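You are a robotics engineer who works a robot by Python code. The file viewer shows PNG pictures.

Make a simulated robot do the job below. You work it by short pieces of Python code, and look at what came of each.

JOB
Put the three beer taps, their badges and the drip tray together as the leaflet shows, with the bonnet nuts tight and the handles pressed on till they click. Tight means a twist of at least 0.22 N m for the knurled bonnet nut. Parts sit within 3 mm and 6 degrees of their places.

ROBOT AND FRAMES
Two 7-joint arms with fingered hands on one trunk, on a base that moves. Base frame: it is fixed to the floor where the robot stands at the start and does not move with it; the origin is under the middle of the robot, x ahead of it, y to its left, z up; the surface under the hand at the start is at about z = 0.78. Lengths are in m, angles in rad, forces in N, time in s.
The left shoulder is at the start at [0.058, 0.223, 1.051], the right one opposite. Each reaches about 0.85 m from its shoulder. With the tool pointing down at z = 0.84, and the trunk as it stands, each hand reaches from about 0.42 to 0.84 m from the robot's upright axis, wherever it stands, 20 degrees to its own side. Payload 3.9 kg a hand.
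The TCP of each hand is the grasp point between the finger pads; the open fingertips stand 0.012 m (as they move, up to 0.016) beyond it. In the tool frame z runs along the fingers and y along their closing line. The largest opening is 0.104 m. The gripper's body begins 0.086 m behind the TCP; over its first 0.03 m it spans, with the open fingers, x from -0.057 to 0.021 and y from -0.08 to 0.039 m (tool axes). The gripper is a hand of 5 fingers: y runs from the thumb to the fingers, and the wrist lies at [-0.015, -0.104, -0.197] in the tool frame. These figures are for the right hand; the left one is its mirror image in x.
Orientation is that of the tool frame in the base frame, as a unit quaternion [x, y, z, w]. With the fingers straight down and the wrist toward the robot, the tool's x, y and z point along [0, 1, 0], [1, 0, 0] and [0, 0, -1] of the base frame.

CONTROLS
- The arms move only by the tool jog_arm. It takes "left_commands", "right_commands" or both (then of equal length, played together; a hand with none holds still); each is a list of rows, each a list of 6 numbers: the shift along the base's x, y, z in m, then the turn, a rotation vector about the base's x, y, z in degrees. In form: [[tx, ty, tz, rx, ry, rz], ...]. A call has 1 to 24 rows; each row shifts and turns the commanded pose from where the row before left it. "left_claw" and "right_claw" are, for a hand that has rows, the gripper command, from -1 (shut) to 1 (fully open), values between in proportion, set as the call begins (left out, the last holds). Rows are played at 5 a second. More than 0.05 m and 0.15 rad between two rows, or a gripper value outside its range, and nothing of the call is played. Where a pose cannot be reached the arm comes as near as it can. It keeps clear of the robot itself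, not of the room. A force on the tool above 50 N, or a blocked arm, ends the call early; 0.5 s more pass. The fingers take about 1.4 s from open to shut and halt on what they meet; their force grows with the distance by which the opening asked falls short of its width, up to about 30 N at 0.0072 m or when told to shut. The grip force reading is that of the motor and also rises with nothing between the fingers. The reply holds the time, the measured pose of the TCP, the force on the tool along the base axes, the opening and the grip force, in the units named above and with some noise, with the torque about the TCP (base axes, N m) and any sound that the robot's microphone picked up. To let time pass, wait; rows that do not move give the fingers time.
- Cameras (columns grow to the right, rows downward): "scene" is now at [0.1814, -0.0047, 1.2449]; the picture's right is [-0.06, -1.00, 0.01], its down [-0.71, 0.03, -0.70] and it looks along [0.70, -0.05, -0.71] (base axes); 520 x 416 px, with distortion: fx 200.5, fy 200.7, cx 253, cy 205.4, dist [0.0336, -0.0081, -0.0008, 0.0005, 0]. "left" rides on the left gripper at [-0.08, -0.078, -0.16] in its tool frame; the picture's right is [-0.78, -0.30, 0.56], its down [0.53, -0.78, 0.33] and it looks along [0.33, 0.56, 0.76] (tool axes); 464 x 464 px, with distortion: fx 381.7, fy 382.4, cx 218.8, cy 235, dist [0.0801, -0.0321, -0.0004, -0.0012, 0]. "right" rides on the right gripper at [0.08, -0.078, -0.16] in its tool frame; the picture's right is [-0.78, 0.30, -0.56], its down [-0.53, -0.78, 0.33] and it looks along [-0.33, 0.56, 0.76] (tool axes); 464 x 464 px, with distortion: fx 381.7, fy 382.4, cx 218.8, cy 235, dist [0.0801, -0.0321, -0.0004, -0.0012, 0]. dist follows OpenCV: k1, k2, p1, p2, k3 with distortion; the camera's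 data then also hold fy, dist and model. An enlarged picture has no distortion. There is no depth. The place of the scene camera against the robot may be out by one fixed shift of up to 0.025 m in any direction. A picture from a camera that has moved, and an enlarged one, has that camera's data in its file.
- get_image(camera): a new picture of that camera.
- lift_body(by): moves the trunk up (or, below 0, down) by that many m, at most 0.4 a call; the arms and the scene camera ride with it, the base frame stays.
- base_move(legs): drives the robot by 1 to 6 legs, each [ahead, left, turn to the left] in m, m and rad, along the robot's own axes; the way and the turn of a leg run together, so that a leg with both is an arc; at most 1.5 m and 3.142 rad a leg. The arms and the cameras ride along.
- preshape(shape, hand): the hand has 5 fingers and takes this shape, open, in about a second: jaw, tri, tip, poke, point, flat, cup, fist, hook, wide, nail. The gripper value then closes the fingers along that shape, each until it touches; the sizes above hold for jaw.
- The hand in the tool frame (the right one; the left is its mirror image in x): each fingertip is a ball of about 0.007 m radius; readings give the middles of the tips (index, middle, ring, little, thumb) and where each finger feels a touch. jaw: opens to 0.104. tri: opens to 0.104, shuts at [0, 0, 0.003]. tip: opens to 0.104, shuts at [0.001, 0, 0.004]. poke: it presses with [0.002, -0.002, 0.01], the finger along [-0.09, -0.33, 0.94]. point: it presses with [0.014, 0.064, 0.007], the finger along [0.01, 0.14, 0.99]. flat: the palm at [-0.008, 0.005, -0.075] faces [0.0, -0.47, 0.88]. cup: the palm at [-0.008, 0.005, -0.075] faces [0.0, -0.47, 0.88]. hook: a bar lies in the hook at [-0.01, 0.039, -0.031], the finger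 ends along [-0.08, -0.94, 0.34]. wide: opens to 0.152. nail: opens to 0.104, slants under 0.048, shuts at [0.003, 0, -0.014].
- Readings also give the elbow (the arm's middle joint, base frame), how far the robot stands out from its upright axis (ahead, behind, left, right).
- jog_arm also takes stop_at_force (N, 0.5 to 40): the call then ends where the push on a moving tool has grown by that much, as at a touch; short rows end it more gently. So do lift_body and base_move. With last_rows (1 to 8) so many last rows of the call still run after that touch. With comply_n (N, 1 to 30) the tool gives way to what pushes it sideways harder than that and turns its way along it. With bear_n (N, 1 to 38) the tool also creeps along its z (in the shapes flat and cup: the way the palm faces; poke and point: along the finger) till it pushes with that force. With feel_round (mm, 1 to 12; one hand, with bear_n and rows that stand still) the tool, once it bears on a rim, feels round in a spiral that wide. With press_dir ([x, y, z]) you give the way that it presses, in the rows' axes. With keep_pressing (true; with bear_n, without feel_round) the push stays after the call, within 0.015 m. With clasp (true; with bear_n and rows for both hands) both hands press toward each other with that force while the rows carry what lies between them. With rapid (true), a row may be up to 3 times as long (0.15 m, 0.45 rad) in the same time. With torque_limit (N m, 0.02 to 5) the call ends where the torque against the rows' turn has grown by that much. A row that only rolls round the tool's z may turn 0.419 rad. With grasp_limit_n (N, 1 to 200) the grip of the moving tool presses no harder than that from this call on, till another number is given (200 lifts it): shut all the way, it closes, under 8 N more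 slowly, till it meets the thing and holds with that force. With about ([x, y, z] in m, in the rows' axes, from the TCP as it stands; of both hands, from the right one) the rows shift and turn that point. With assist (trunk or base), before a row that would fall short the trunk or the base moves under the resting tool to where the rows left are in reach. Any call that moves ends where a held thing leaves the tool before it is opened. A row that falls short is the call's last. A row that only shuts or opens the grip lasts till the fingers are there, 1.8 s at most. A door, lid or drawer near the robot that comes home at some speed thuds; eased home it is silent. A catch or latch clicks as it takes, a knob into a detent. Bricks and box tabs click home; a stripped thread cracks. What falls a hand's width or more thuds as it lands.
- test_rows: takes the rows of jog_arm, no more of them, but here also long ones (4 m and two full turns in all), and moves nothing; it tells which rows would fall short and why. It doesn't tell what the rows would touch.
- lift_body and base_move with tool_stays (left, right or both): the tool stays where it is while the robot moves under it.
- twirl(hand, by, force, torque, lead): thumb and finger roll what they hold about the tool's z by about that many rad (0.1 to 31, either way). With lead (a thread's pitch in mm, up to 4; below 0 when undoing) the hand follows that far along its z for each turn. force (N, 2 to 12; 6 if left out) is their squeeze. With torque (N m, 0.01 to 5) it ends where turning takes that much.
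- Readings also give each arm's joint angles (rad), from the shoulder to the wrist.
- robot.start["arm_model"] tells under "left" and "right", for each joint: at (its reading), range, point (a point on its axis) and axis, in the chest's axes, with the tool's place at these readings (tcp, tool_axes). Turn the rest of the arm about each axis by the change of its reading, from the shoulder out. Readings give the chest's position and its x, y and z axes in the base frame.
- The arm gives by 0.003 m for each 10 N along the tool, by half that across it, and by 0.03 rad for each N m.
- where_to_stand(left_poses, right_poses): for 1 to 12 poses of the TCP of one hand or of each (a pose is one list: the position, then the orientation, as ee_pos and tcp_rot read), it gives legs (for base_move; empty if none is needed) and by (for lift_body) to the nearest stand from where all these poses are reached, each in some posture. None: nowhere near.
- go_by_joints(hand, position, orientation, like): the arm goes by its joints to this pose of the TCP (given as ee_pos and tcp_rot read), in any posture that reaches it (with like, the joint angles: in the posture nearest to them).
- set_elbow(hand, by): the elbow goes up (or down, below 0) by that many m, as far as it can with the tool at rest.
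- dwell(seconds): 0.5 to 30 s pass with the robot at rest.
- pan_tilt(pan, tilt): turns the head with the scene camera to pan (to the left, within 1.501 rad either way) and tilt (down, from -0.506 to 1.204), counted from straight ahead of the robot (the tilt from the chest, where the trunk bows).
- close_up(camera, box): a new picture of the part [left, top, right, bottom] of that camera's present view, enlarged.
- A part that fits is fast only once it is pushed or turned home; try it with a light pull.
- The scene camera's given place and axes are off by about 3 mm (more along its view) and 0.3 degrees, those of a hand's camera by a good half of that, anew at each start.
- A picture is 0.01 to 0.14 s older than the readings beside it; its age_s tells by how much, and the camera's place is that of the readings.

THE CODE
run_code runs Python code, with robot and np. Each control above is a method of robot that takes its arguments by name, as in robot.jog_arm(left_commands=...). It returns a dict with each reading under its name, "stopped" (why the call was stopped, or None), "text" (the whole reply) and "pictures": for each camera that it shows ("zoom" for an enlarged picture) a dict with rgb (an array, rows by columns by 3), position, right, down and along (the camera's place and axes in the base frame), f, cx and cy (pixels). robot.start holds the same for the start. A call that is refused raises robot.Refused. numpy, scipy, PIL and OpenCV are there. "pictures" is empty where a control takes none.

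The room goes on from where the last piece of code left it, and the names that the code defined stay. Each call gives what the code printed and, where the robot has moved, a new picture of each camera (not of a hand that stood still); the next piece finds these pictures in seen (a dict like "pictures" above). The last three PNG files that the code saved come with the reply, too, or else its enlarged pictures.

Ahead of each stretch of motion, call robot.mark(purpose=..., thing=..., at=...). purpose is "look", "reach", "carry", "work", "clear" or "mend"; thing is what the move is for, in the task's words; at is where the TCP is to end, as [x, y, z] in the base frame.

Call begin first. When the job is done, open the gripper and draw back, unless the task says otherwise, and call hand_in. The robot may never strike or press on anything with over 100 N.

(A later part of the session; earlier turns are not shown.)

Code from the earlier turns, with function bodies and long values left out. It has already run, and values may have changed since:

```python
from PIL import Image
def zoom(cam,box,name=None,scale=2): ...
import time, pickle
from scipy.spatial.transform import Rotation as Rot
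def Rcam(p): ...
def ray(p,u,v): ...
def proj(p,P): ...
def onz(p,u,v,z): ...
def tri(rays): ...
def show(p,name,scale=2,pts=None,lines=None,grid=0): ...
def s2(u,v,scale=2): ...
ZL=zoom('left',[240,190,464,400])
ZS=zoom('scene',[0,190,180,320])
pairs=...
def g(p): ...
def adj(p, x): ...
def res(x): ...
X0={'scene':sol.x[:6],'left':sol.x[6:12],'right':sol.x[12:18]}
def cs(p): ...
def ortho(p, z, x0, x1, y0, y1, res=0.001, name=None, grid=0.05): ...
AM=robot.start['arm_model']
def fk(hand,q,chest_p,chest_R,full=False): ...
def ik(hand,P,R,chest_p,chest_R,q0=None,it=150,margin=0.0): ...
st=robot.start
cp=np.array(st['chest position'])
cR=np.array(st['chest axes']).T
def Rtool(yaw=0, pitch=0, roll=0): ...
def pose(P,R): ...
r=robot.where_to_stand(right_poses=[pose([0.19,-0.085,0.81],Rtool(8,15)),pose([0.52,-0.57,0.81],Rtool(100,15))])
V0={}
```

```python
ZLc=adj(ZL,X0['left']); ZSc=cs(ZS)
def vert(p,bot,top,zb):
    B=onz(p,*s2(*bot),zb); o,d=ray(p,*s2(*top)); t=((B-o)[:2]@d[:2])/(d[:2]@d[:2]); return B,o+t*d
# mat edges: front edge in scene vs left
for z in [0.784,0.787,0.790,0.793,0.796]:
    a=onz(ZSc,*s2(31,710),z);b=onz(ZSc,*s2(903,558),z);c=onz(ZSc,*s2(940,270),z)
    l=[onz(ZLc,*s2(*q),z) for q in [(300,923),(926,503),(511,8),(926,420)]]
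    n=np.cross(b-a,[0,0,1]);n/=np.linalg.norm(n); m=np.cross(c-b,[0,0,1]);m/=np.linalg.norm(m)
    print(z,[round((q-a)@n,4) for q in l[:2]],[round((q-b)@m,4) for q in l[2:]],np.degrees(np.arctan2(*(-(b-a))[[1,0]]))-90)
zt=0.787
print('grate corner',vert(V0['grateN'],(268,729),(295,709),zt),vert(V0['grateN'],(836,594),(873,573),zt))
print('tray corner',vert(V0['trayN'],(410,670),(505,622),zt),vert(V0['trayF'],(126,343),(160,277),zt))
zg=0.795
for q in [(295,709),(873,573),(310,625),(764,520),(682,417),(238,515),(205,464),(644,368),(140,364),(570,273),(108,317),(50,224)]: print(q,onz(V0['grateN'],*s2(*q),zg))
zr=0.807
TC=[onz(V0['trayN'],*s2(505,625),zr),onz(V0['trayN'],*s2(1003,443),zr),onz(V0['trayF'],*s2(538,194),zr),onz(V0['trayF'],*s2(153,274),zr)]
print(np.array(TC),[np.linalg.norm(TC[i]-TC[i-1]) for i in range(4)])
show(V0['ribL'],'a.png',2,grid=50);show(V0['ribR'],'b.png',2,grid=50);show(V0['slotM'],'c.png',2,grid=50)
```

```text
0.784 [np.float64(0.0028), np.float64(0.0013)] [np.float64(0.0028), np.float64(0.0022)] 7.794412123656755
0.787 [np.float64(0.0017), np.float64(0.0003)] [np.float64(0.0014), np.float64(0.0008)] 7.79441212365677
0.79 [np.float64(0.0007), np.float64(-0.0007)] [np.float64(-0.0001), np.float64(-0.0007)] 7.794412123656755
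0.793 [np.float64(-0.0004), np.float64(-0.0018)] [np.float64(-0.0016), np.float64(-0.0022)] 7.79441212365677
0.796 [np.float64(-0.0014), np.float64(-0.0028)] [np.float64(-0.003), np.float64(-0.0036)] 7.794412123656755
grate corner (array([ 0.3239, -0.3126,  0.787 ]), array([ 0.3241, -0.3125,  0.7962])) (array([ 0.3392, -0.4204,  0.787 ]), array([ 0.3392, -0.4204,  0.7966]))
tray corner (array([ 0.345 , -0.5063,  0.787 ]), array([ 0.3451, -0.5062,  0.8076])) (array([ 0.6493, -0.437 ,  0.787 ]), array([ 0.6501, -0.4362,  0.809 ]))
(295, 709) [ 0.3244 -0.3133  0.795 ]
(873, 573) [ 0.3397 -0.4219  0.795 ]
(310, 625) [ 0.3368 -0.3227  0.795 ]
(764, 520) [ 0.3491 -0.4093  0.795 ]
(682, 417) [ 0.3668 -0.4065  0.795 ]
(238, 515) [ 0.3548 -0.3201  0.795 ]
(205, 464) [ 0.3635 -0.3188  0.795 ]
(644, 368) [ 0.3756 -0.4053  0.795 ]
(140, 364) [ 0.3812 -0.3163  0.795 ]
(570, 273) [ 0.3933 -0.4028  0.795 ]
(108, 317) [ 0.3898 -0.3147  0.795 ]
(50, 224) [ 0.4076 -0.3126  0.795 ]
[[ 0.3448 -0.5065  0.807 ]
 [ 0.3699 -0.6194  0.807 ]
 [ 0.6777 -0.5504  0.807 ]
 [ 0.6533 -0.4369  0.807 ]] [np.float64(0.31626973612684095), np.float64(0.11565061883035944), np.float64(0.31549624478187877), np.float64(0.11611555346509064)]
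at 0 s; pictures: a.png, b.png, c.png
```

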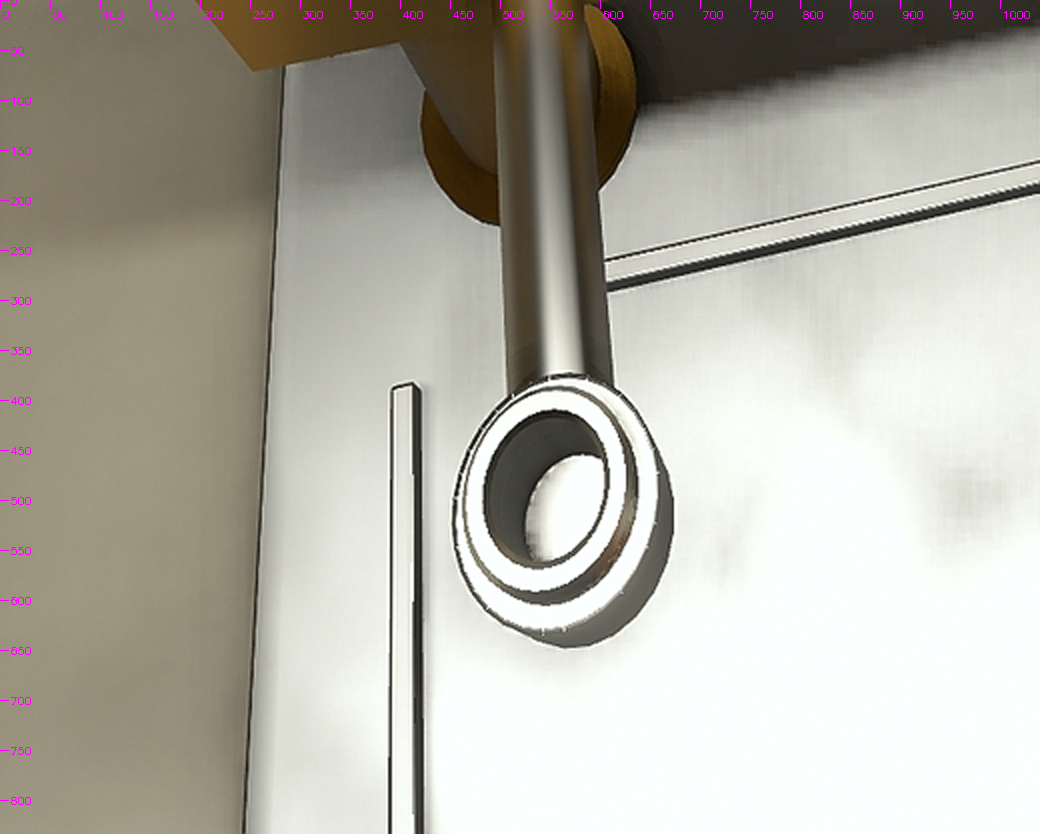

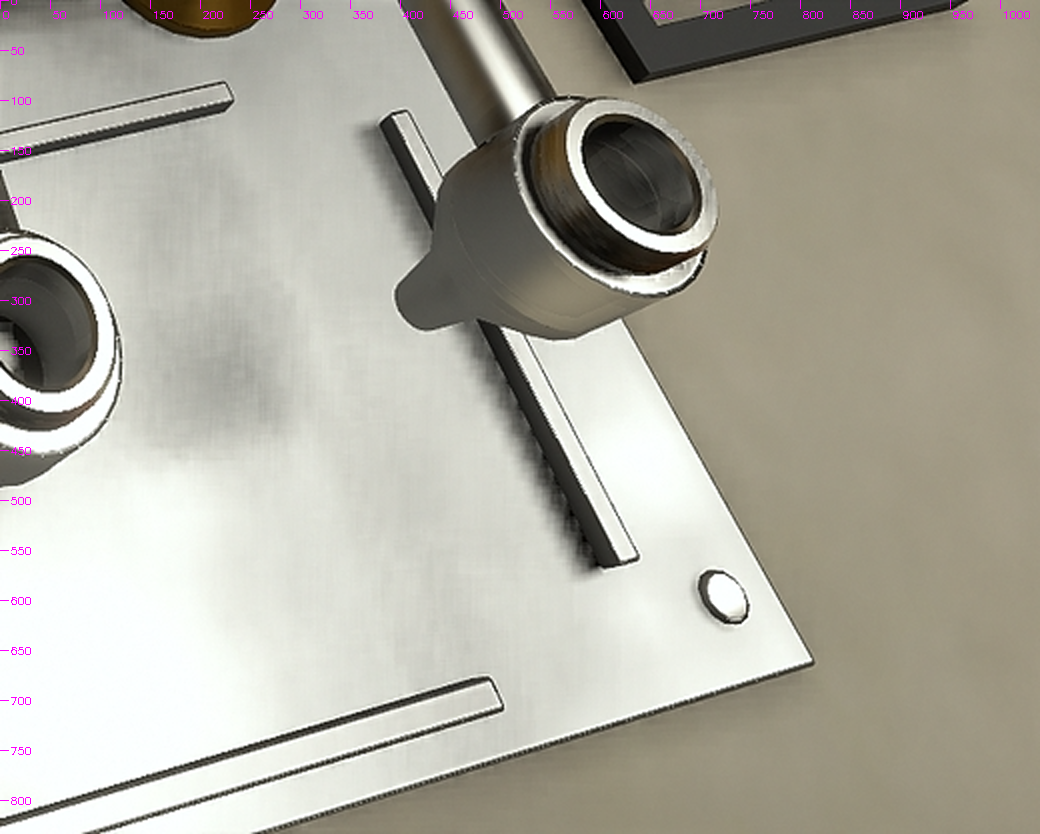

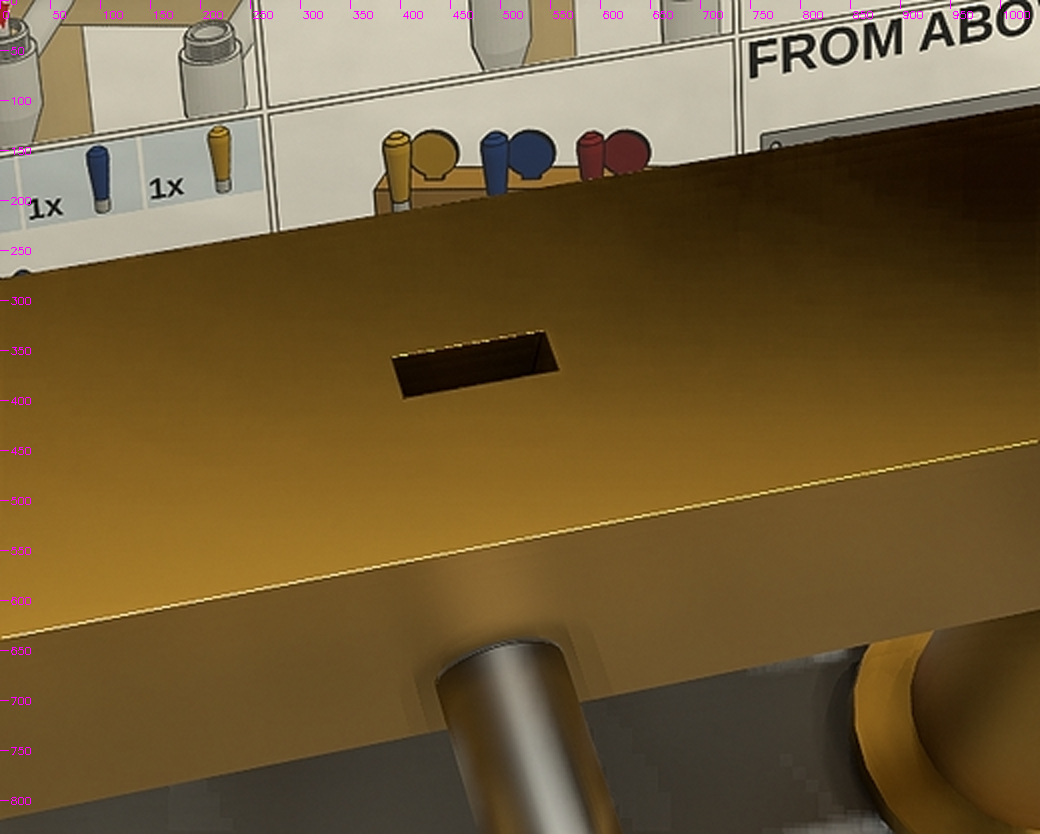

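```python
zt=0.785
print('rib',vert(V0['ribR'],(379,122),(391,115),zt+0.004),vert(V0['ribR'],(598,567),(619,562),zt+0.004))
th=np.radians(7.8); eu=np.array([np.cos(th),np.sin(th),0]); ev=np.array([-np.sin(th),np.cos(th),0]); ez=np.array([0,0,1.])
zr=0.795
rr={'Rin_far':onz(V0['ribR'],*s2(391,115),zr),'Rin_near':onz(V0['ribR'],*s2(619,562),zr),'Rout_near':onz(V0['ribR'],*s2(638,557),zr),
'Back_in_R':onz(V0['ribR'],*s2(233,99),zr),'Back_out_R':onz(V0['ribR'],*s2(225,82),zr),'Front_in_R':onz(V0['ribR'],*s2(490,679),zr),'Front_out_R':onz(V0['ribR'],*s2(503,708),zr),'Front_in_L':onz(V0['ribR'],*s2(0,826),zr),
'Lin_far':onz(V0['ribL'],*s2(413,383),zr),'Lin_near':onz(V0['ribL'],*s2(415,830),zr),'Back_in_L':onz(V0['ribL'],*s2(607,282),zr),'plateFR':onz(V0['ribR'],*s2(814,662),0.789)}
for k,v in rr.items(): print(k,v,round(v@eu,4),round(v@ev,4))
def circfit(p,pts,z):
    Q=np.array([onz(p,*s2(*q),z)[:2] for q in pts]); A=np.c_[2*Q,np.ones(len(Q))]; s=np.linalg.lstsq(A,(Q**2).sum(1),rcond=None)[0]
    return np.r_[s[:2],z],np.sqrt(s[2]+s[:2]@s[:2])
def ring_inner(p,seed,thr=200):
    im=g(p); m=(im<thr).astype(np.uint8); return im
mouth={'tapL':[(388,415),(515,246),(612,365),(485,530),(425,297),(580,468),(410,488),(585,280)],
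'tapM':[(453,350),(535,253),(663,400),(580,500),(620,292),(490,450),(480,275),(640,473)],
'tapR':[(560,305),(615,252),(777,410),(715,471),(715,295),(615,417)]}
for z in [0.955,0.965,0.975]:
    for k,v in mouth.items():
        c,r_=circfit(V0[k],v,z); print(z,k,c,round(r_,4),round(c@eu,4),round(c@ev,4))
for q in [(392,357),(545,331),(559,370),(404,399)]:
    c=onz(V0['slotM'],*s2(*q),0.974); print(c,round(c@eu,4),round(c@ev,4))
```

```text
rib (array([ 0.3175, -0.2327,  0.789 ]), array([ 0.317 , -0.2329,  0.797 ])) (array([ 0.2192, -0.2457,  0.789 ]), array([ 0.2193, -0.2457,  0.7996]))
Rin_far [ 0.3175 -0.2339  0.795 ] 0.2829 -0.2748
Rin_near [ 0.2195 -0.2481  0.795 ] 0.1838 -0.2756
Rout_near [ 0.2202 -0.2531  0.795 ] 0.1838 -0.2807
Back_in_R [ 0.3241 -0.1906  0.795 ] 0.2952 -0.2328
Back_out_R [ 0.3287 -0.1898  0.795 ] 0.2998 -0.2327
Front_in_R [ 0.2014 -0.2081  0.795 ] 0.1713 -0.2335
Front_out_R [ 0.1965 -0.2088  0.795 ] 0.1664 -0.2336
Front_in_L [ 0.1847 -0.0915  0.795 ] 0.1706 -0.1157
Lin_far [0.2722 0.0872 0.795 ] 0.2816 0.0495
Lin_near [0.1934 0.0759 0.795 ] 0.2019 0.0489
Back_in_L [0.2911 0.04   0.795 ] 0.2938 0.0001
plateFR [ 0.1999 -0.2874  0.789 ] 0.1591 -0.3118
0.955 tapL [0.2319 0.0304 0.955 ] 0.0098 0.2339 -0.0014
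0.955 tapM [ 0.2481 -0.0833  0.955 ] 0.0098 0.2345 -0.1162
0.955 tapR [ 0.2642 -0.1967  0.955 ] 0.0097 0.2351 -0.2307
0.965 tapL [0.2308 0.029  0.965 ] 0.0094 0.2326 -0.0026
0.965 tapM [ 0.2464 -0.0808  0.965 ] 0.0095 0.2332 -0.1135
0.965 tapR [ 0.262  -0.1904  0.965 ] 0.0094 0.2338 -0.2242
0.975 tapL [0.2297 0.0276 0.975 ] 0.0091 0.2313 -0.0038
0.975 tapM [ 0.2448 -0.0784  0.975 ] 0.0091 0.2319 -0.1109
0.975 tapR [ 0.2598 -0.1841  0.975 ] 0.009 0.2324 -0.2177
[ 0.3585 -0.0544  0.974 ] 0.3478 -0.1026
[ 0.3613 -0.0756  0.974 ] 0.3477 -0.1239
[ 0.3553 -0.0764  0.974 ] 0.3417 -0.1239
[ 0.3522 -0.0552  0.974 ] 0.3414 -0.1025
at 0 s; pictures: none, as the robot has not moved
```

```python
O=0.233*eu-0.113*ev
def W(U,V,z): return O+U*eu+V*ev+z*ez
def L(P): P=np.array(P); return np.array([(P-O)@eu,(P-O)@ev,P[2]])
ZL3=adj(zoom('left',[190,270,330,410]),X0['left'])
pp=dict(pairs); pp.pop('matFR')
pp.update({'sprA':((268,254),(678,220)),'sprB':((513,145),(862,236)),'sprC':((119,565),(376,362))})
PART={}
for k,(a,b) in pp.items():
    P,e=tri([ray(ZLc,*s2(*a)),ray(ZSc,*s2(*b))]); PART[k]=P; print(k,P,L(P),np.round(e,4))
for k,(a,b) in {'hBlue':((82,171),(180,158)),'hYel':((212,450),(82,300))}.items():
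    P,e=tri([ray(ZL3,*s2(*a)),ray(ZSc,*s2(*b))]); PART[k]=P; print(k,P,L(P),np.round(e,4))
Image.fromarray(ortho(ZLc,0.799,0.38,0.62,0.2,0.5,0.0003,None,0)).save('a.png')
show(V0['badges'],'b.png',2,grid=50)
ortho(cs(robot.get_image(camera='scene')['pictures']['scene']),0.80,0.25,0.85,-0.85,-0.2,0.0007,'c.png')
```

```text
stemA [0.5714 0.3703 0.8598] [0.3834 0.4023 0.8598] [0.0005 0.0005]
stemB [0.5024 0.3607 0.8607] [0.3137 0.4021 0.8607] [0.0001 0.0001]
stemC [0.4336 0.3511 0.8606] [0.2443 0.402  0.8606] [0.0003 0.0003]
colA [0.5593 0.4028 0.7993] [0.3758 0.4362 0.7993] [0.0001 0.0001]
colB [0.4757 0.3208 0.799 ] [0.2818 0.3663 0.799 ] [0.0001 0.0001]
colC [0.461  0.4125 0.7992] [0.2797 0.4591 0.7992] [0.0001 0.0001]
nutA [0.5391 0.3078 0.8137] [0.3429 0.3448 0.8137] [0.0001 0.0001]
nutB [0.5218 0.2462 0.815 ] [0.3174 0.2861 0.815 ] [0.0004 0.0004]
nutC [0.4406 0.2379 0.8145] [0.2358 0.2889 0.8145] [0.0002 0.0002]
sprA [0.5836 0.3402 0.8084] [0.3913 0.3708 0.8084] [0.0009 0.0009]
sprB [0.5709 0.2519 0.8068] [0.3668 0.285  0.8068] [0.0007 0.0007]
sprC [0.5107 0.4369 0.808 ] [0.3323 0.4765 0.808 ] [0.0004 0.0004]
hBlue [0.5538 0.4826 0.8931] [0.3812 0.516  0.8931] [0.0003 0.0003]
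hYel [0.4873 0.4759 0.8887] [0.3144 0.5184 0.8887] [0.0004 0.0004]
at 0 s; pictures: a.png, b.png, c.png
```

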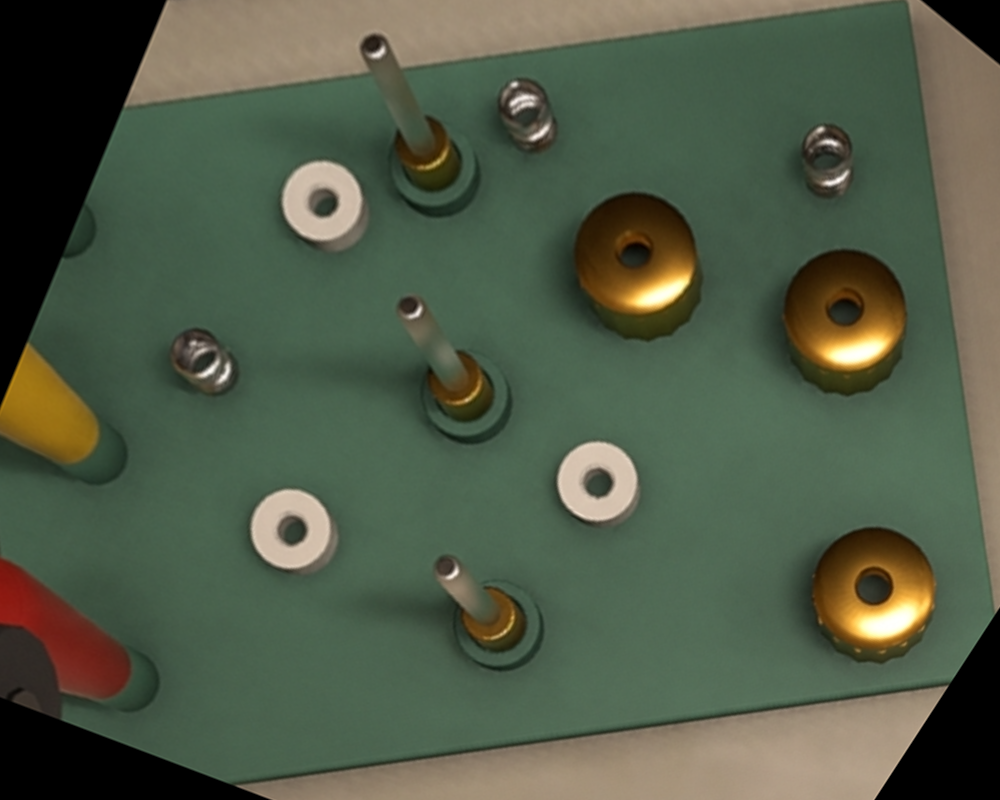

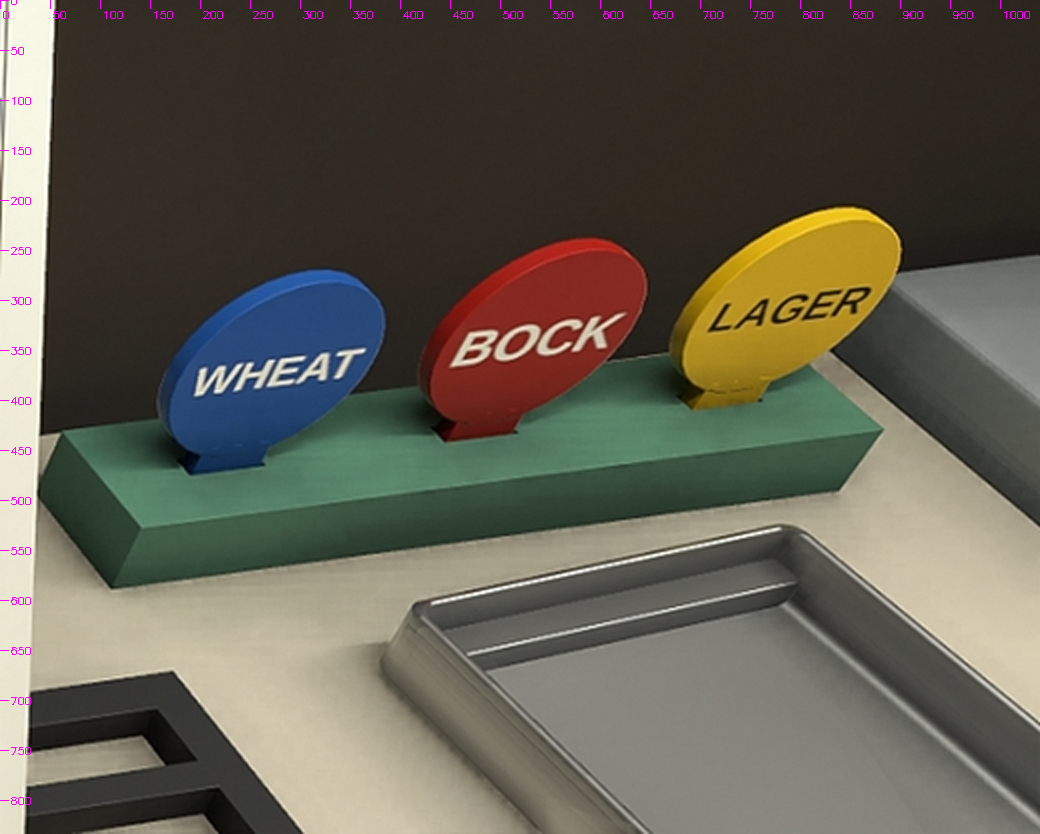

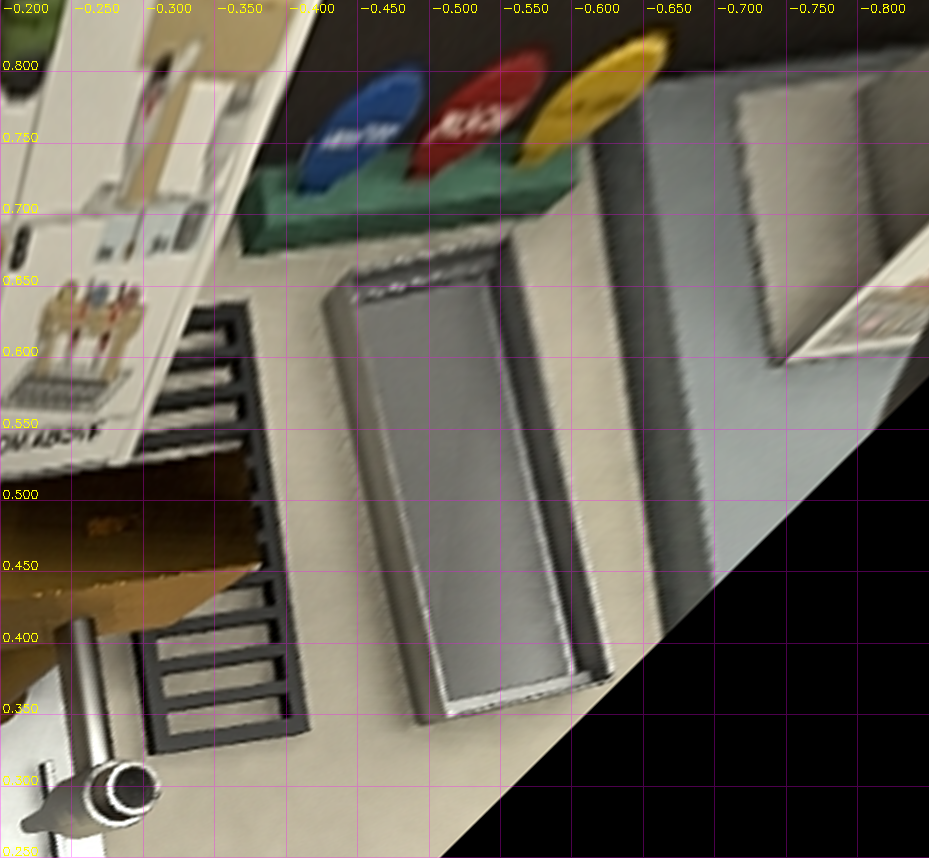

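```python
def Rz(a): return Rot.from_euler('z',a,degrees=True).as_matrix()
def rel(Ploc,Rloc,stand):
    # pose in table-local frame -> pose relative to a robot standing at stand=(U,V,heading deg)
    Rh=Rz(-stand[2]); return Rh@(np.array(Ploc,float)-[stand[0],stand[1],0]),Rh@Rloc
rng=np.random.default_rng(0)
def best_ik(hand,P,R,cp_=cp,cR_=cR,n=6,margin=0.03):
    lo,hi=np.array(AM[hand]['range']).T; out=[]
    for i in range(n):
        q0=np.array(AM[hand]['at']) if i==0 else np.array(AM[hand]['at'])+rng.normal(0,0.6,7)
        q,e=ik(hand,P,R,cp_,cR_,q0,80,margin); out.append((e,q))
        if e<1e-3: break
    out.sort(key=lambda a:a[0]); return out[0]
# use the robot's own oracle for combinations
def wts(hand,items):
    ps=[pose(W(*P),Rz(7.8)@R) for P,R in items]
    r=robot.where_to_stand(**{hand+'_poses':ps}); 
    if r['legs'] is None: return None
    x,y,h=st['robot x, y, heading']
    for a,l,t in r['legs']:
        x+=a*np.cos(h)-l*np.sin(h); y+=a*np.sin(h)+l*np.cos(h); h+=t
    return r['legs'],r['by'],L([x,y,0])[:2],np.degrees(h)-7.8
print(L([0,0,0]),L((TC[1]+TC[2])/2))
for pit in [0,10,20]:
    A=((0.207,-0.538,0.80),Rtool(95,pit)); B=((-0.058,0,0.805),Rtool(0,pit))
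    print(pit,'A',wts('right',[A]),'\n  B',wts('right',[B]),'\n  AB',wts('right',[A,B]))
for pit in [0,15]:
  print('pick reach, pitch',pit)
  for x in [0.4,0.5,0.55,0.6,0.65,0.7]:
    print(x,[round(best_ik('right',np.array([x,y,0.80]),Rtool(95,pit))[0],3) for y in [-0.2,-0.3,-0.4,-0.5,-0.6,-0.7]])
```

```text
[-0.233  0.113  0.   ] [ 0.2066 -0.5376  0.807 ]
0 A ([[0.075, -0.225, 0.0], [0.0, 0.0, 0.262]], 0.1, array([-0.1905, -0.116 ]), np.float64(7.268790011940651)) 
  B ([], 0.2, array([-0.2345,  0.117 ]), np.float64(-7.742704220486917)) 
  AB ([[0.0, -0.3, 0.0], [0.0, 0.0, 0.524]], 0.0, array([-0.2749, -0.1802]), np.float64(22.28028424436822))
10 A ([[0.0, -0.3, 0.0], [0.0, 0.0, 0.262]], 0.0, array([-0.2749, -0.1802]), np.float64(7.268790011940651)) 
  B ([[-0.075, -0.075, 0.0]], 0.1, array([-0.3189,  0.0528]), np.float64(-7.742704220486917)) 
  AB ([[-0.075, -0.45, 0.0], [0.0, 0.0, 0.524]], 0.0, array([-0.3694, -0.3188]), np.float64(22.28028424436822))
20 A ([[0.0, -0.375, 0.0], [0.0, 0.0, 0.262]], 0.0, array([-0.285 , -0.2545]), np.float64(7.268790011940651)) 
  B ([[-0.075, 0.0, 0.0]], 0.1, array([-0.3088,  0.1271]), np.float64(-7.742704220486917)) 
  AB ([[0.0, -0.375, 0.0], [0.0, 0.0, 1.047]], 0.1, array([-0.285 , -0.2545]), np.float64(52.24597692971027))
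pick reach, pitch 0
0.4 [np.float64(0.12), np.float64(0.18), np.float64(0.0), np.float64(0.128), np.float64(0.0), np.float64(0.053)]
0.5 [np.float64(0.148), np.float64(0.0), np.float64(0.0), np.float64(0.103), np.float64(0.043), np.float64(0.1)]
0.55 [np.float64(0.0), np.float64(0.0), np.float64(0.099), np.float64(0.102), np.float64(0.072), np.float64(0.126)]
0.6 [np.float64(0.177), np.float64(0.0), np.float64(0.093), np.float64(0.11), np.float64(0.102), np.float64(0.188)]
0.65 [np.float64(0.083), np.float64(0.087), np.float64(0.101), np.float64(0.126), np.float64(0.164), np.float64(0.178)]
0.7 [np.float64(0.045), np.float64(0.099), np.float64(0.119), np.float64(0.149), np.float64(0.187), np.float64(0.233)]
pick reach, pitch 15
0.4 [np.float64(0.135), np.float64(0.146), np.float64(0.0), np.float64(0.0), np.float64(0.037), np.float64(0.095)]
0.5 [np.float64(0.076), np.float64(0.0), np.float64(0.052), np.float64(0.009), np.float64(0.067), np.float64(0.134)]
0.55 [np.float64(0.057), np.float64(0.049), np.float64(0.028), np.float64(0.057), np.float64(0.107), np.float64(0.164)]
0.6 [np.float64(0.035), np.float64(0.018), np.float64(0.026), np.float64(0.089), np.float64(0.135), np.float64(0.228)]
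0.65 [np.float64(0.01), np.float64(0.032), np.float64(0.067), np.float64(0.105), np.float64(0.162), np.float64(0.214)]
0.7 [np.float64(0.046), np.float64(0.068), np.float64(0.098), np.float64(0.154), np.float64(0.19), np.float64(0.245)]
at 0 s; pictures: scene
```

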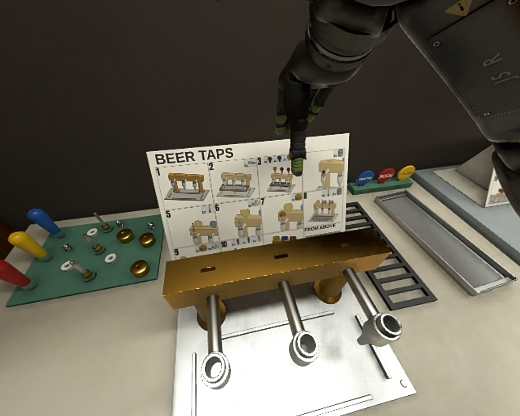

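```python
def all_ik(hand,P,R,cp_=cp,cR_=cR,n=30,margin=0.02):
    lo,hi=np.array(AM[hand]['range']).T; out=[]
    for i in range(n):
        q0=rng.uniform(lo,hi); q0[:4]=np.array([rng.uniform(0.3,2.2),rng.uniform(0,1.2),rng.uniform(-1.5,0.5),rng.uniform(0.5,2)])
        q,e=ik(hand,np.array(P,float),R,cp_,cR_,q0,60,margin)
        if e<1e-3: out.append(q)
    out.sort(key=lambda q:(np.sign(q[5]),q[6])); return out
t0=time.time()
for name,P,R in [('place',[0.42,-0.05,0.81],Rtool(0,15)),('place2',[0.38,0.1,0.81],Rtool(0,15)),('y45',[0.5,-0.25,0.85],Rtool(45,15)),('pick',[0.52,-0.3,0.80],Rtool(95,15)),('pickL',[0.52,-0.3,0.80],Rtool(-85,15))]:
    print(name)
    S=all_ik('right',P,R)
    for q in S[::max(1,len(S)//8)]: print('  ',np.round(q,2),np.round(fk('right',q,cp,cR,True)[2][3],2))
print(time.time()-t0)
```

```text
place
   [ 0.13 -0.38 -0.51  2.38 -0.63 -1.55  0.05] [ 0.07 -0.09  0.75]
   [ 0.28 -0.15 -0.61  2.38 -0.52 -1.71  0.29] [ 0.11 -0.16  0.73]
   [ 0.71  0.28 -0.96  2.38 -0.15 -1.94  0.92] [ 0.23 -0.3   0.78]
   [ 0.85  0.36 -1.08  2.38 -0.04 -1.95  1.1 ] [ 0.26 -0.32  0.81]
   [ 1.14  0.46 -1.34  2.38  0.17 -1.93  1.42] [ 0.31 -0.35  0.88]
   [ 1.8   0.42 -1.95  2.38  0.54 -1.7   2.05] [ 0.37 -0.34  1.06]
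   [ 0.35 -0.06 -0.66  2.38  2.67  1.77 -2.74] [ 0.13 -0.19  0.73]
   [ 0.54  0.15 -0.82  2.38  2.84  1.89 -2.45] [ 0.19 -0.26  0.75]
   [ 0.55  0.15 -0.82  2.38  2.84  1.89 -2.44] [ 0.19 -0.26  0.75]
   [ 1.34  0.49 -1.53  2.38 -2.84  1.89 -1.52] [ 0.33 -0.36  0.93]
place2
   [ 0.28 -0.38 -1.    2.06 -0.85 -1.73  0.55] [ 0.1  -0.08  0.76]
   [ 0.3  -0.37 -1.01  2.06 -0.83 -1.75  0.57] [ 0.11 -0.09  0.76]
   [ 0.62 -0.21 -1.16  2.06 -0.55 -1.99  0.86] [ 0.2  -0.14  0.77]
   [ 1.57 -0.08 -1.73  2.06  0.55 -1.98  2.  ] [ 0.38 -0.18  0.99]
   [ 1.67 -0.1  -1.79  2.06  0.64 -1.93  2.09] [ 0.38 -0.17  1.02]
   [ 0.28 -0.38 -1.    2.06  2.29  1.73 -2.59] [ 0.1  -0.08  0.76]
   [ 1.57 -0.08 -1.73  2.06 -2.59  1.99 -1.15] [ 0.38 -0.18  0.99]
   [ 1.57 -0.08 -1.73  2.06 -2.59  1.99 -1.15] [ 0.38 -0.18  0.99]
   [ 1.83 -0.14 -1.89  2.06 -2.36  1.81 -0.9 ] [ 0.38 -0.16  1.07]
y45
   [-0.47  2.21  0.18  1.99 -2.8  -0.16 -1.72] [ 0.19 -0.48  1.2 ]
   [ 0.63  0.29  0.29  1.99  0.96 -1.82 -0.54] [ 0.22 -0.32  0.78]
   [ 2.44  1.2  -2.55  1.99  2.02 -0.32 -0.41] [ 0.17 -0.52  1.12]
   [ 0.58  0.9  -0.14  1.99  1.34 -1.23 -0.28] [ 0.16 -0.48  0.87]
   [ 0.73  1.15 -0.47  1.99  1.48 -0.95 -0.22] [ 0.15 -0.52  0.94]
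   [ 1.33  1.33 -1.22  1.99  1.63 -0.67 -0.22] [ 0.15 -0.54  1.02]
   [ 1.16  1.31 -1.03  1.99  1.6  -0.72 -0.21] [ 0.15 -0.53  1.  ]
   [ 2.17 -0.38  2.2   1.99  2.04  1.64  0.75] [ 0.34 -0.12  1.17]
   [-0.47  2.19  0.19  1.99  0.23  0.16  1.53] [ 0.19 -0.49  1.19]
   [ 0.64  0.27  0.3   1.99 -2.19  1.84  2.59] [ 0.22 -0.32  0.78]
   [ 1.78  1.33 -1.74  1.99 -1.43  0.55  2.9 ] [ 0.15 -0.54  1.05]
pick
   [ 1.85 -0.06  2.08  1.17 -1.49 -1.99 -2.68] [ 0.39 -0.22  1.08]
   [ 1.08  0.84 -0.66  1.17  1.94 -1.67 -1.44] [ 0.25 -0.46  0.92]
   [ 0.98  0.71 -0.35  1.17  1.72 -1.83 -1.4 ] [ 0.25 -0.43  0.89]
   [ 0.94  0.57 -0.09  1.17  1.49 -1.99 -1.39] [ 0.27 -0.4   0.87]
   [ 0.95  0.64 -0.21  1.17  1.61 -1.91 -1.39] [ 0.26 -0.41  0.88]
   [1.98 0.04 2.34 1.17 1.4  1.81 0.47] [ 0.38 -0.25  1.12]
   [ 2.03  0.85 -2.46  1.17 -0.1   1.26  1.17] [ 0.28 -0.46  1.1 ]
   [ 1.71  0.98 -1.83  1.17 -0.53  1.34  1.42] [ 0.26 -0.48  1.04]
   [ 1.4   0.98 -1.28  1.17 -0.83  1.46  1.57] [ 0.25 -0.48  0.99]
   [ 1.08  0.84 -0.65  1.17 -1.2   1.67  1.7 ] [ 0.25 -0.46  0.92]
   [ 0.94  0.58 -0.11  1.17 -1.63  1.97  1.75] [ 0.26 -0.4   0.87]
pickL
   [ 0.73 -0.36  0.13  1.69 -1.34 -1.75  0.91] [ 0.24 -0.11  0.8 ]
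   [ 0.73 -0.34  0.11  1.69 -1.32 -1.77  0.92] [ 0.24 -0.11  0.8 ]
   [ 0.73 -0.33  0.09  1.69 -1.31 -1.78  0.92] [ 0.24 -0.12  0.8 ]
   [ 0.73 -0.14 -0.09  1.69 -1.12 -1.98  1.  ] [ 0.25 -0.17  0.79]
   [ 1.83  0.59 -1.97  1.69  1.11 -1.98  2.54] [ 0.34 -0.39  1.07]
   [ 1.88  0.57 -2.04  1.69  1.16 -1.94  2.57] [ 0.34 -0.39  1.08]
   [ 0.73 -0.36  0.12  1.69  1.8   1.75 -2.23] [ 0.24 -0.11  0.8 ]
   [ 1.83  0.59 -1.97  1.69 -2.03  1.99 -0.6 ] [ 0.34 -0.39  1.07]
   [ 1.83  0.59 -1.98  1.69 -2.02  1.98 -0.59] [ 0.34 -0.39  1.07]
2.786755323410034
at 0 s; pictures: none, as the robot has not moved
```

```python
def cur(hand,r=None):
    r=r or last
    return np.array(r[hand+'_ee_pos'],float),Rot.from_quat(r[hand+'_tcp_rot']).as_matrix()
last=robot.start
def longrows(hand,wps,start=None):
    P0,R0=start or cur(hand); rows=[]
    for P,R in wps:
        P=np.array(P,float); rv=Rot.from_matrix(R@R0.T).as_rotvec(degrees=True)
        rows.append([float(a) for a in np.r_[P-P0,rv]]); P0,R0=P,R
    return rows
def test(hand,wps):
    try:
        r=robot.test_rows(**{hand+'_commands':longrows(hand,wps)}); return r['text']
    except robot.Refused as e: return 'REFUSED '+str(e)
for P,R in [([0.42,-0.05,0.81],Rtool(0,15)),([0.38,-0.05,0.81],Rtool(0,15)),([0.36,0.08,0.81],Rtool(0,10)),([0.42,0.08,0.81],Rtool(0,10)),([0.41,0.18,0.81],Rtool(-22,10)),([0.62,-0.35,0.80],Rtool(-85,10)),([0.62,-0.45,0.80],Rtool(-85,10)),([0.62,-0.25,0.80],Rtool(90,10)),([0.66,-0.2,0.80],Rtool(90,0))]:
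    print(P,test('right',[(P,R)]))
```

```text
[0.42, -0.05, 0.81] every row is in reach
right fingertips at the last pose, as now bent (base frame): [[0.476, -0.045, 0.823], [0.477, -0.062, 0.822], [0.476, -0.079, 0.826], [0.469, -0.095, 0.844], [0.362, -0.052, 0.794]]
[0.38, -0.05, 0.81] every row is in reach
right fingertips at the last pose, as now bent (base frame): [[0.436, -0.045, 0.823], [0.437, -0.062, 0.822], [0.436, -0.079, 0.826], [0.429, -0.095, 0.844], [0.322, -0.052, 0.794]]
[0.36, 0.08, 0.81] every row is in reach
right fingertips at the last pose, as now bent (base frame): [[0.417, 0.085, 0.818], [0.418, 0.068, 0.817], [0.417, 0.051, 0.821], [0.412, 0.035, 0.84], [0.301, 0.078, 0.799]]
[0.42, 0.08, 0.81] every row is in reach
right fingertips at the last pose, as now bent (base frame): [[0.477, 0.085, 0.818], [0.478, 0.068, 0.817], [0.477, 0.051, 0.821], [0.472, 0.035, 0.84], [0.361, 0.078, 0.799]]
[0.41, 0.18, 0.81] every row is in reach
right fingertips at the last pose, as now bent (base frame): [[0.465, 0.162, 0.818], [0.459, 0.146, 0.817], [0.452, 0.131, 0.821], [0.442, 0.119, 0.84], [0.355, 0.2, 0.799]]
[0.62, -0.35, 0.8] every row is in reach
right fingertips at the last pose, as now bent (base frame): [[0.63, -0.408, 0.808], [0.613, -0.411, 0.807], [0.596, -0.412, 0.811], [0.581, -0.408, 0.83], [0.614, -0.294, 0.789]]
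[0.62, -0.45, 0.8] every row is in reach
right fingertips at the last pose, as now bent (base frame): [[0.63, -0.508, 0.808], [0.613, -0.511, 0.807], [0.596, -0.512, 0.811], [0.581, -0.508, 0.83], [0.614, -0.394, 0.789]]
[0.62, -0.25, 0.8] right hand would fall short: row 1 (row 1: joint 7 at its end (1 is at the shoulder); short by 0.189 m and 0.82 rad; another posture of the arm reaches the last pose; with assist the robot looks for a place from which the rows are in reach)
right fingertips at the last pose, as now bent (base frame): [[0.613, -0.194, 0.808], [0.63, -0.193, 0.807], [0.647, -0.193, 0.811], [0.662, -0.199, 0.83], [0.619, -0.309, 0.789]]
[0.66, -0.2, 0.8] right hand would fall short: row 1 (row 1: joint 7 at its end (1 is at the shoulder); short by 0.185 m and 0.803 rad; another posture of the arm reaches the last pose; with assist the robot looks for a place from which the rows are in reach)
right fingertips at the last pose, as now bent (base frame): [[0.653, -0.143, 0.798], [0.67, -0.142, 0.797], [0.687, -0.142, 0.801], [0.702, -0.145, 0.82], [0.659, -0.26, 0.799]]
at 0 s; pictures: scene
```

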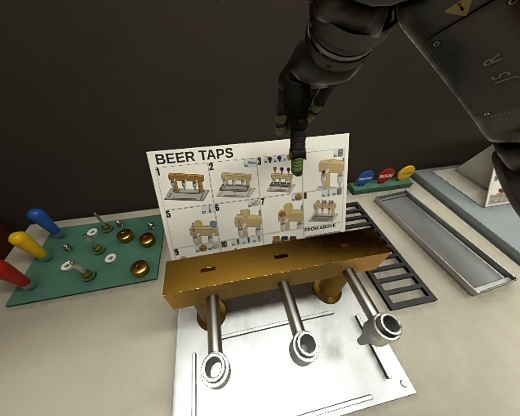

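```python
def margin_ik(hand,P,R,seeds,cp_=cp,cR_=cR):
    best=(-1,None)
    for q0 in seeds:
        q,e=ik(hand,np.array(P,float),R,cp_,cR_,q0,60,0.0)
        if e>1e-3:
            if best[1] is None: best=(max(best[0],-e),None)
            continue
        m=0
        for mg in [0.05,0.1,0.2,0.3]:
            q2,e=ik(hand,np.array(P,float),R,cp_,cR_,q,60,mg)
            if e>1e-3: break
            q,m=q2,mg
        if best[1] is None or m>best[0]: best=(m,q)
        if m>=0.3: break
    return best
seedsR=[np.array(a) for a in [[1.7,0.5,-1.8,1.8,1.0,-1.7,1.6],[1.3,1.0,-1.2,1.3,2.0,-1.3,-1.0],[1.8,0.1,-1.9,2.2,0.5,-1.7,2.0]]]
tasks={'trayL':((0.197,-0.424,0.803),Rtool(-85,10)),'tray+':((0.207,-0.537,0.803),Rtool(95,10)),'place':((-0.058,0,0.807),Rtool(0,10)),'grate':((0.2,-0.346,0.797),Rtool(90,10)),
'bBlue':((0.405,-0.385,0.85),Rtool(0,30)),'bYel':((0.405,-0.525,0.85),Rtool(0,30)),'sL':((0.111,0.11,1.02),Rtool(0,30)),'sR':((0.111,-0.11,1.02),Rtool(0,30))}
print(list(tasks))
for stand in [(-0.43,-0.05,0),(-0.43,-0.12,0),(-0.40,-0.05,0),(-0.40,-0.12,0),(-0.40,-0.18,0),(-0.40,-0.18,10),(-0.37,-0.25,15),(-0.37,-0.32,22),(-0.40,-0.1,-10)]:
    print(stand,[round(margin_ik('right',*rel(P,R,stand),seedsR)[0],3) for P,R in tasks.values()])
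```

```text
['trayL', 'tray+', 'place', 'grate', 'bBlue', 'bYel', 'sL', 'sR']
(-0.43, -0.05, 0) [0.3, np.float64(-0.083), 0.3, 0.3, 0.3, np.float64(-0.018), 0.2, 0.3]
(-0.43, -0.12, 0) [0.3, np.float64(-0.052), 0.2, 0.3, 0.3, 0.3, 0, 0.3]
(-0.4, -0.05, 0) [0.3, np.float64(-0.061), 0.2, 0.3, 0.3, 0.3, 0.2, 0.2]
(-0.4, -0.12, 0) [0.3, np.float64(-0.03), 0.1, 0.3, 0.3, 0.3, 0, 0.3]
(-0.4, -0.18, 0) [0.3, np.float64(-0.007), 0.05, 0.3, 0.3, 0.3, np.float64(-0.039), 0.3]
(-0.4, -0.18, 10) [0.2, 0.3, 0.1, 0.3, 0.3, 0.3, 0, 0.3]
(-0.37, -0.25, 15) [0.2, 0.3, 0, 0.3, 0.3, 0.3, np.float64(-0.026), 0.3]
(-0.37, -0.32, 22) [0.1, 0.3, 0, 0.3, 0.3, 0.3, np.float64(-0.047), 0.3]
(-0.4, -0.1, -10) [0.3, np.float64(-0.064), 0.1, 0.3, 0.3, np.float64(-0.007), np.float64(-0.02), 0.3]
at 0 s; pictures: none, as the robot has not moved
```

```python
def brief(r,hand=None):
    global last
    if 'left_ee_pos' in r or 'right_ee_pos' in r:
        last={**last,**r}
    s='t=%.1f stop=%s'%(r.get('clock',-1),r.get('stopped'))
    for h in (['left','right'] if hand is None else [hand]):
        if h+'_ee_pos' in r:
            P,R=cur(h,r); Rl=Rz(-7.8)@R
            s+='\n %s UVz=%s zaxis=%s yaw=%.1f F=%s T=%s w=%.4f gf=%.1f q=%s'%(h,L(P),np.round(Rl[:,2],3),np.degrees(np.arctan2(Rl[1,1],Rl[0,1])),np.round(Rz(-7.8)@np.array(r[h+'_ft_force']),1),np.round(Rz(-7.8)@np.array(r[h+'_torque']),2),r[h+'_gripper_width'],r[h+'_gripper_force'],np.round(r[h+'_joint angles'],2))
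    print(s)
    known=('clock','left_','right_','trunk','robot x','stands out','chest','head pan')
    for l in r['text'].split('\n'):
        if not l.startswith(known) or 'touch' in l or 'mean' in l: print('  |',l)
    return r
robot.mark(purpose='reach',thing='drip tray',at=list(W(0.197,-0.424,0.803)))
r=robot.base_move(legs=[[-0.162,-0.203,0.135]]); print(r['text']); brief(r)
r=robot.pan_tilt(pan=-0.3,tilt=0.66); brief(r); print(r['robot x, y, heading'],L(list(r['robot x, y, heading'][:2])+[0]))
```

```text
clock: 2.0
left_ee_pos: [0.2, 0.1567, 1.1547]
left_tcp_rot: [0.658, 0.753, -0.003, -0.001]
left_ft_force: [0.5, -0.3, -0.3]
left_torque: [-0.01, -0.01, -0.01]
left_gripper_width: 0.1038
left_gripper_force: 0.0
left_shape: jaw
left_fingertips: [[-0.0065, 0.0586, 0.0035], [0.0108, 0.0592, 0.0034], [0.0279, 0.0602, 0.0002], [0.0438, 0.0568, -0.0195], [0.0008, -0.0594, 0.0018]]
left_joint angles: [2.159, 1.124, -0.935, 1.915, 1.627, -2.009, 0.775]
left_elbow: [-0.0207, 0.3175, 1.1262]
right_ee_pos: [0.3387, -0.2334, 1.092]
right_tcp_rot: [0.658, 0.753, -0.004, 0.0]
right_ft_force: [0.9, -0.2, -0.8]
right_torque: [-0.05, 0.02, -0.01]
right_gripper_width: 0.1037
right_gripper_force: 0.1
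right_shape: jaw
right_fingertips: [[0.006, 0.0582, 0.0029], [-0.0108, 0.059, 0.0038], [-0.0282, 0.0587, 0.0002], [-0.0426, 0.0573, -0.0191], [-0.0002, -0.0589, 0.0023]]
right_joint angles: [1.95, 0.454, -1.007, 1.843, -1.878, 2.004, -1.934]
right_elbow: [0.2476, -0.5159, 1.1214]
trunk travel left (down, up): [-0.175, 0.216]
robot x, y, heading: [-0.1463, -0.215, 0.132]
stands out: [0.554, 0.423, 0.591, 0.422]
chest position: [-0.1254, -0.2108, 1.0562]
chest axes: [[0.9769, 0.1305, -0.1694], [-0.1328, 0.9911, -0.0026], [0.1676, 0.025, 0.9855]]
head pan, tilt: [-0.056, 0.628]
t=2.0 stop=None
 left UVz=[-0.0136  0.2411  1.1547] zaxis=[-0.006 -0.002 -1.   ] yaw=-0.1 F=[ 0.5 -0.4 -0.3] T=[-0.01 -0.01 -0.01] w=0.1038 gf=0.0 q=[ 2.16  1.12 -0.94  1.92  1.63 -2.01  0.78]
 right UVz=[ 0.0709 -0.1642  1.092 ] zaxis=[-0.006 -0.005 -1.   ] yaw=-0.1 F=[ 0.9 -0.3 -0.8] T=[-0.05  0.03 -0.01] w=0.1037 gf=0.1 q=[ 1.95  0.45 -1.01  1.84 -1.88  2.   -1.93]
t=3.2 stop=None
 left UVz=[-0.0165  0.2379  1.1561] zaxis=[-0.    -0.003 -1.   ] yaw=-0.1 F=[-0.1  0.2  0.2] T=[-0.   -0.01  0.06] w=0.1038 gf=0.1 q=[ 2.16  1.12 -0.94  1.92  1.63 -2.01  0.78]
 right UVz=[ 0.0684 -0.1646  1.0911] zaxis=[-0.002 -0.001 -1.   ] yaw=-0.3 F=[-0.5  0.2  0.5] T=[ 0.02  0.04 -0.01] w=0.1037 gf=0.0 q=[ 1.95  0.46 -1.01  1.84 -1.88  2.   -1.93]
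[-0.1464, -0.2152, 0.132] [-0.4073 -0.0803  0.    ]
at 3 s; pictures: scene, right, left
```

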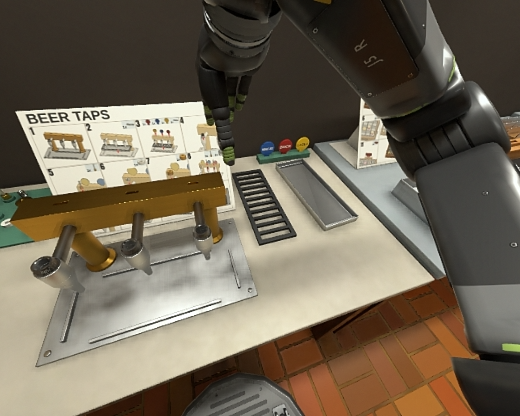

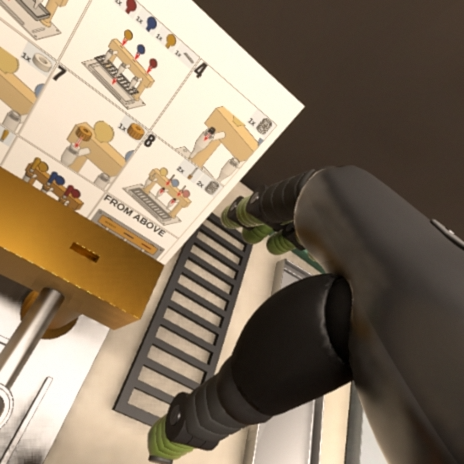

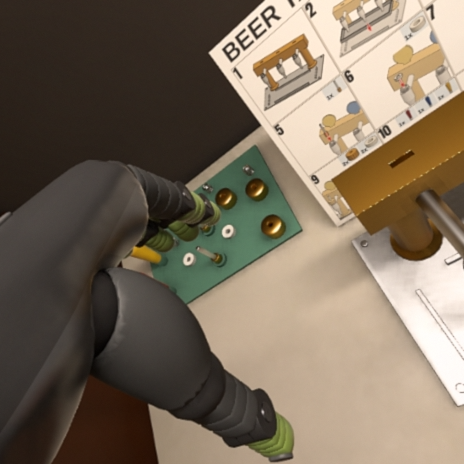

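```python
def box_lines(U0,U1,V0_,V1,z0,z1):
    c=lambda z:[W(U0,V0_,z),W(U1,V0_,z),W(U1,V1,z),W(U0,V1,z),W(U0,V0_,z)]
    Ls=[np.array(c(z1))]
    if z0!=z1: Ls+=[np.array(c(z0))]+[np.array([a,b]) for a,b in zip(c(z0)[:4],c(z1)[:4])]
    return [np.concatenate([np.linspace(l[i],l[i+1],8) for i in range(len(l)-1)]) for l in Ls]
def circ(C,r,n=40): a=np.linspace(0,2*np.pi,n); return np.array(C)+r*np.c_[np.cos(a),np.sin(a),0*a]
V1={}
V1['tower']=zoom('scene',[0,160,270,376]); V1['right']=zoom('scene',[220,125,380,253])
V1['rc']=zoom('right',[0,170,270,440]); V1['lc']=zoom('left',[190,40,464,314])
model=[circ(W(0,v,0.966),0.0095) for v in(-.11,0,.11)]+box_lines(-0.062,0.0615,-0.162,0.162,0.795,0.795)
for v in(-.11,0,.11): model+=box_lines(0.1085,0.1148,v-0.0107,v+0.0107,0.974,0.974)
model+=[np.linspace(TC[i-1],TC[i],8) for i in range(4)]
show(cs(V1['tower']),'a.png',2,lines=model,grid=50);show(cs(V1['right']),'b.png',2,lines=model,grid=50);show(V1['rc'],'c.png',2,lines=model,grid=50)
```

```text
at 3 s; pictures: a.png, b.png, c.png
```

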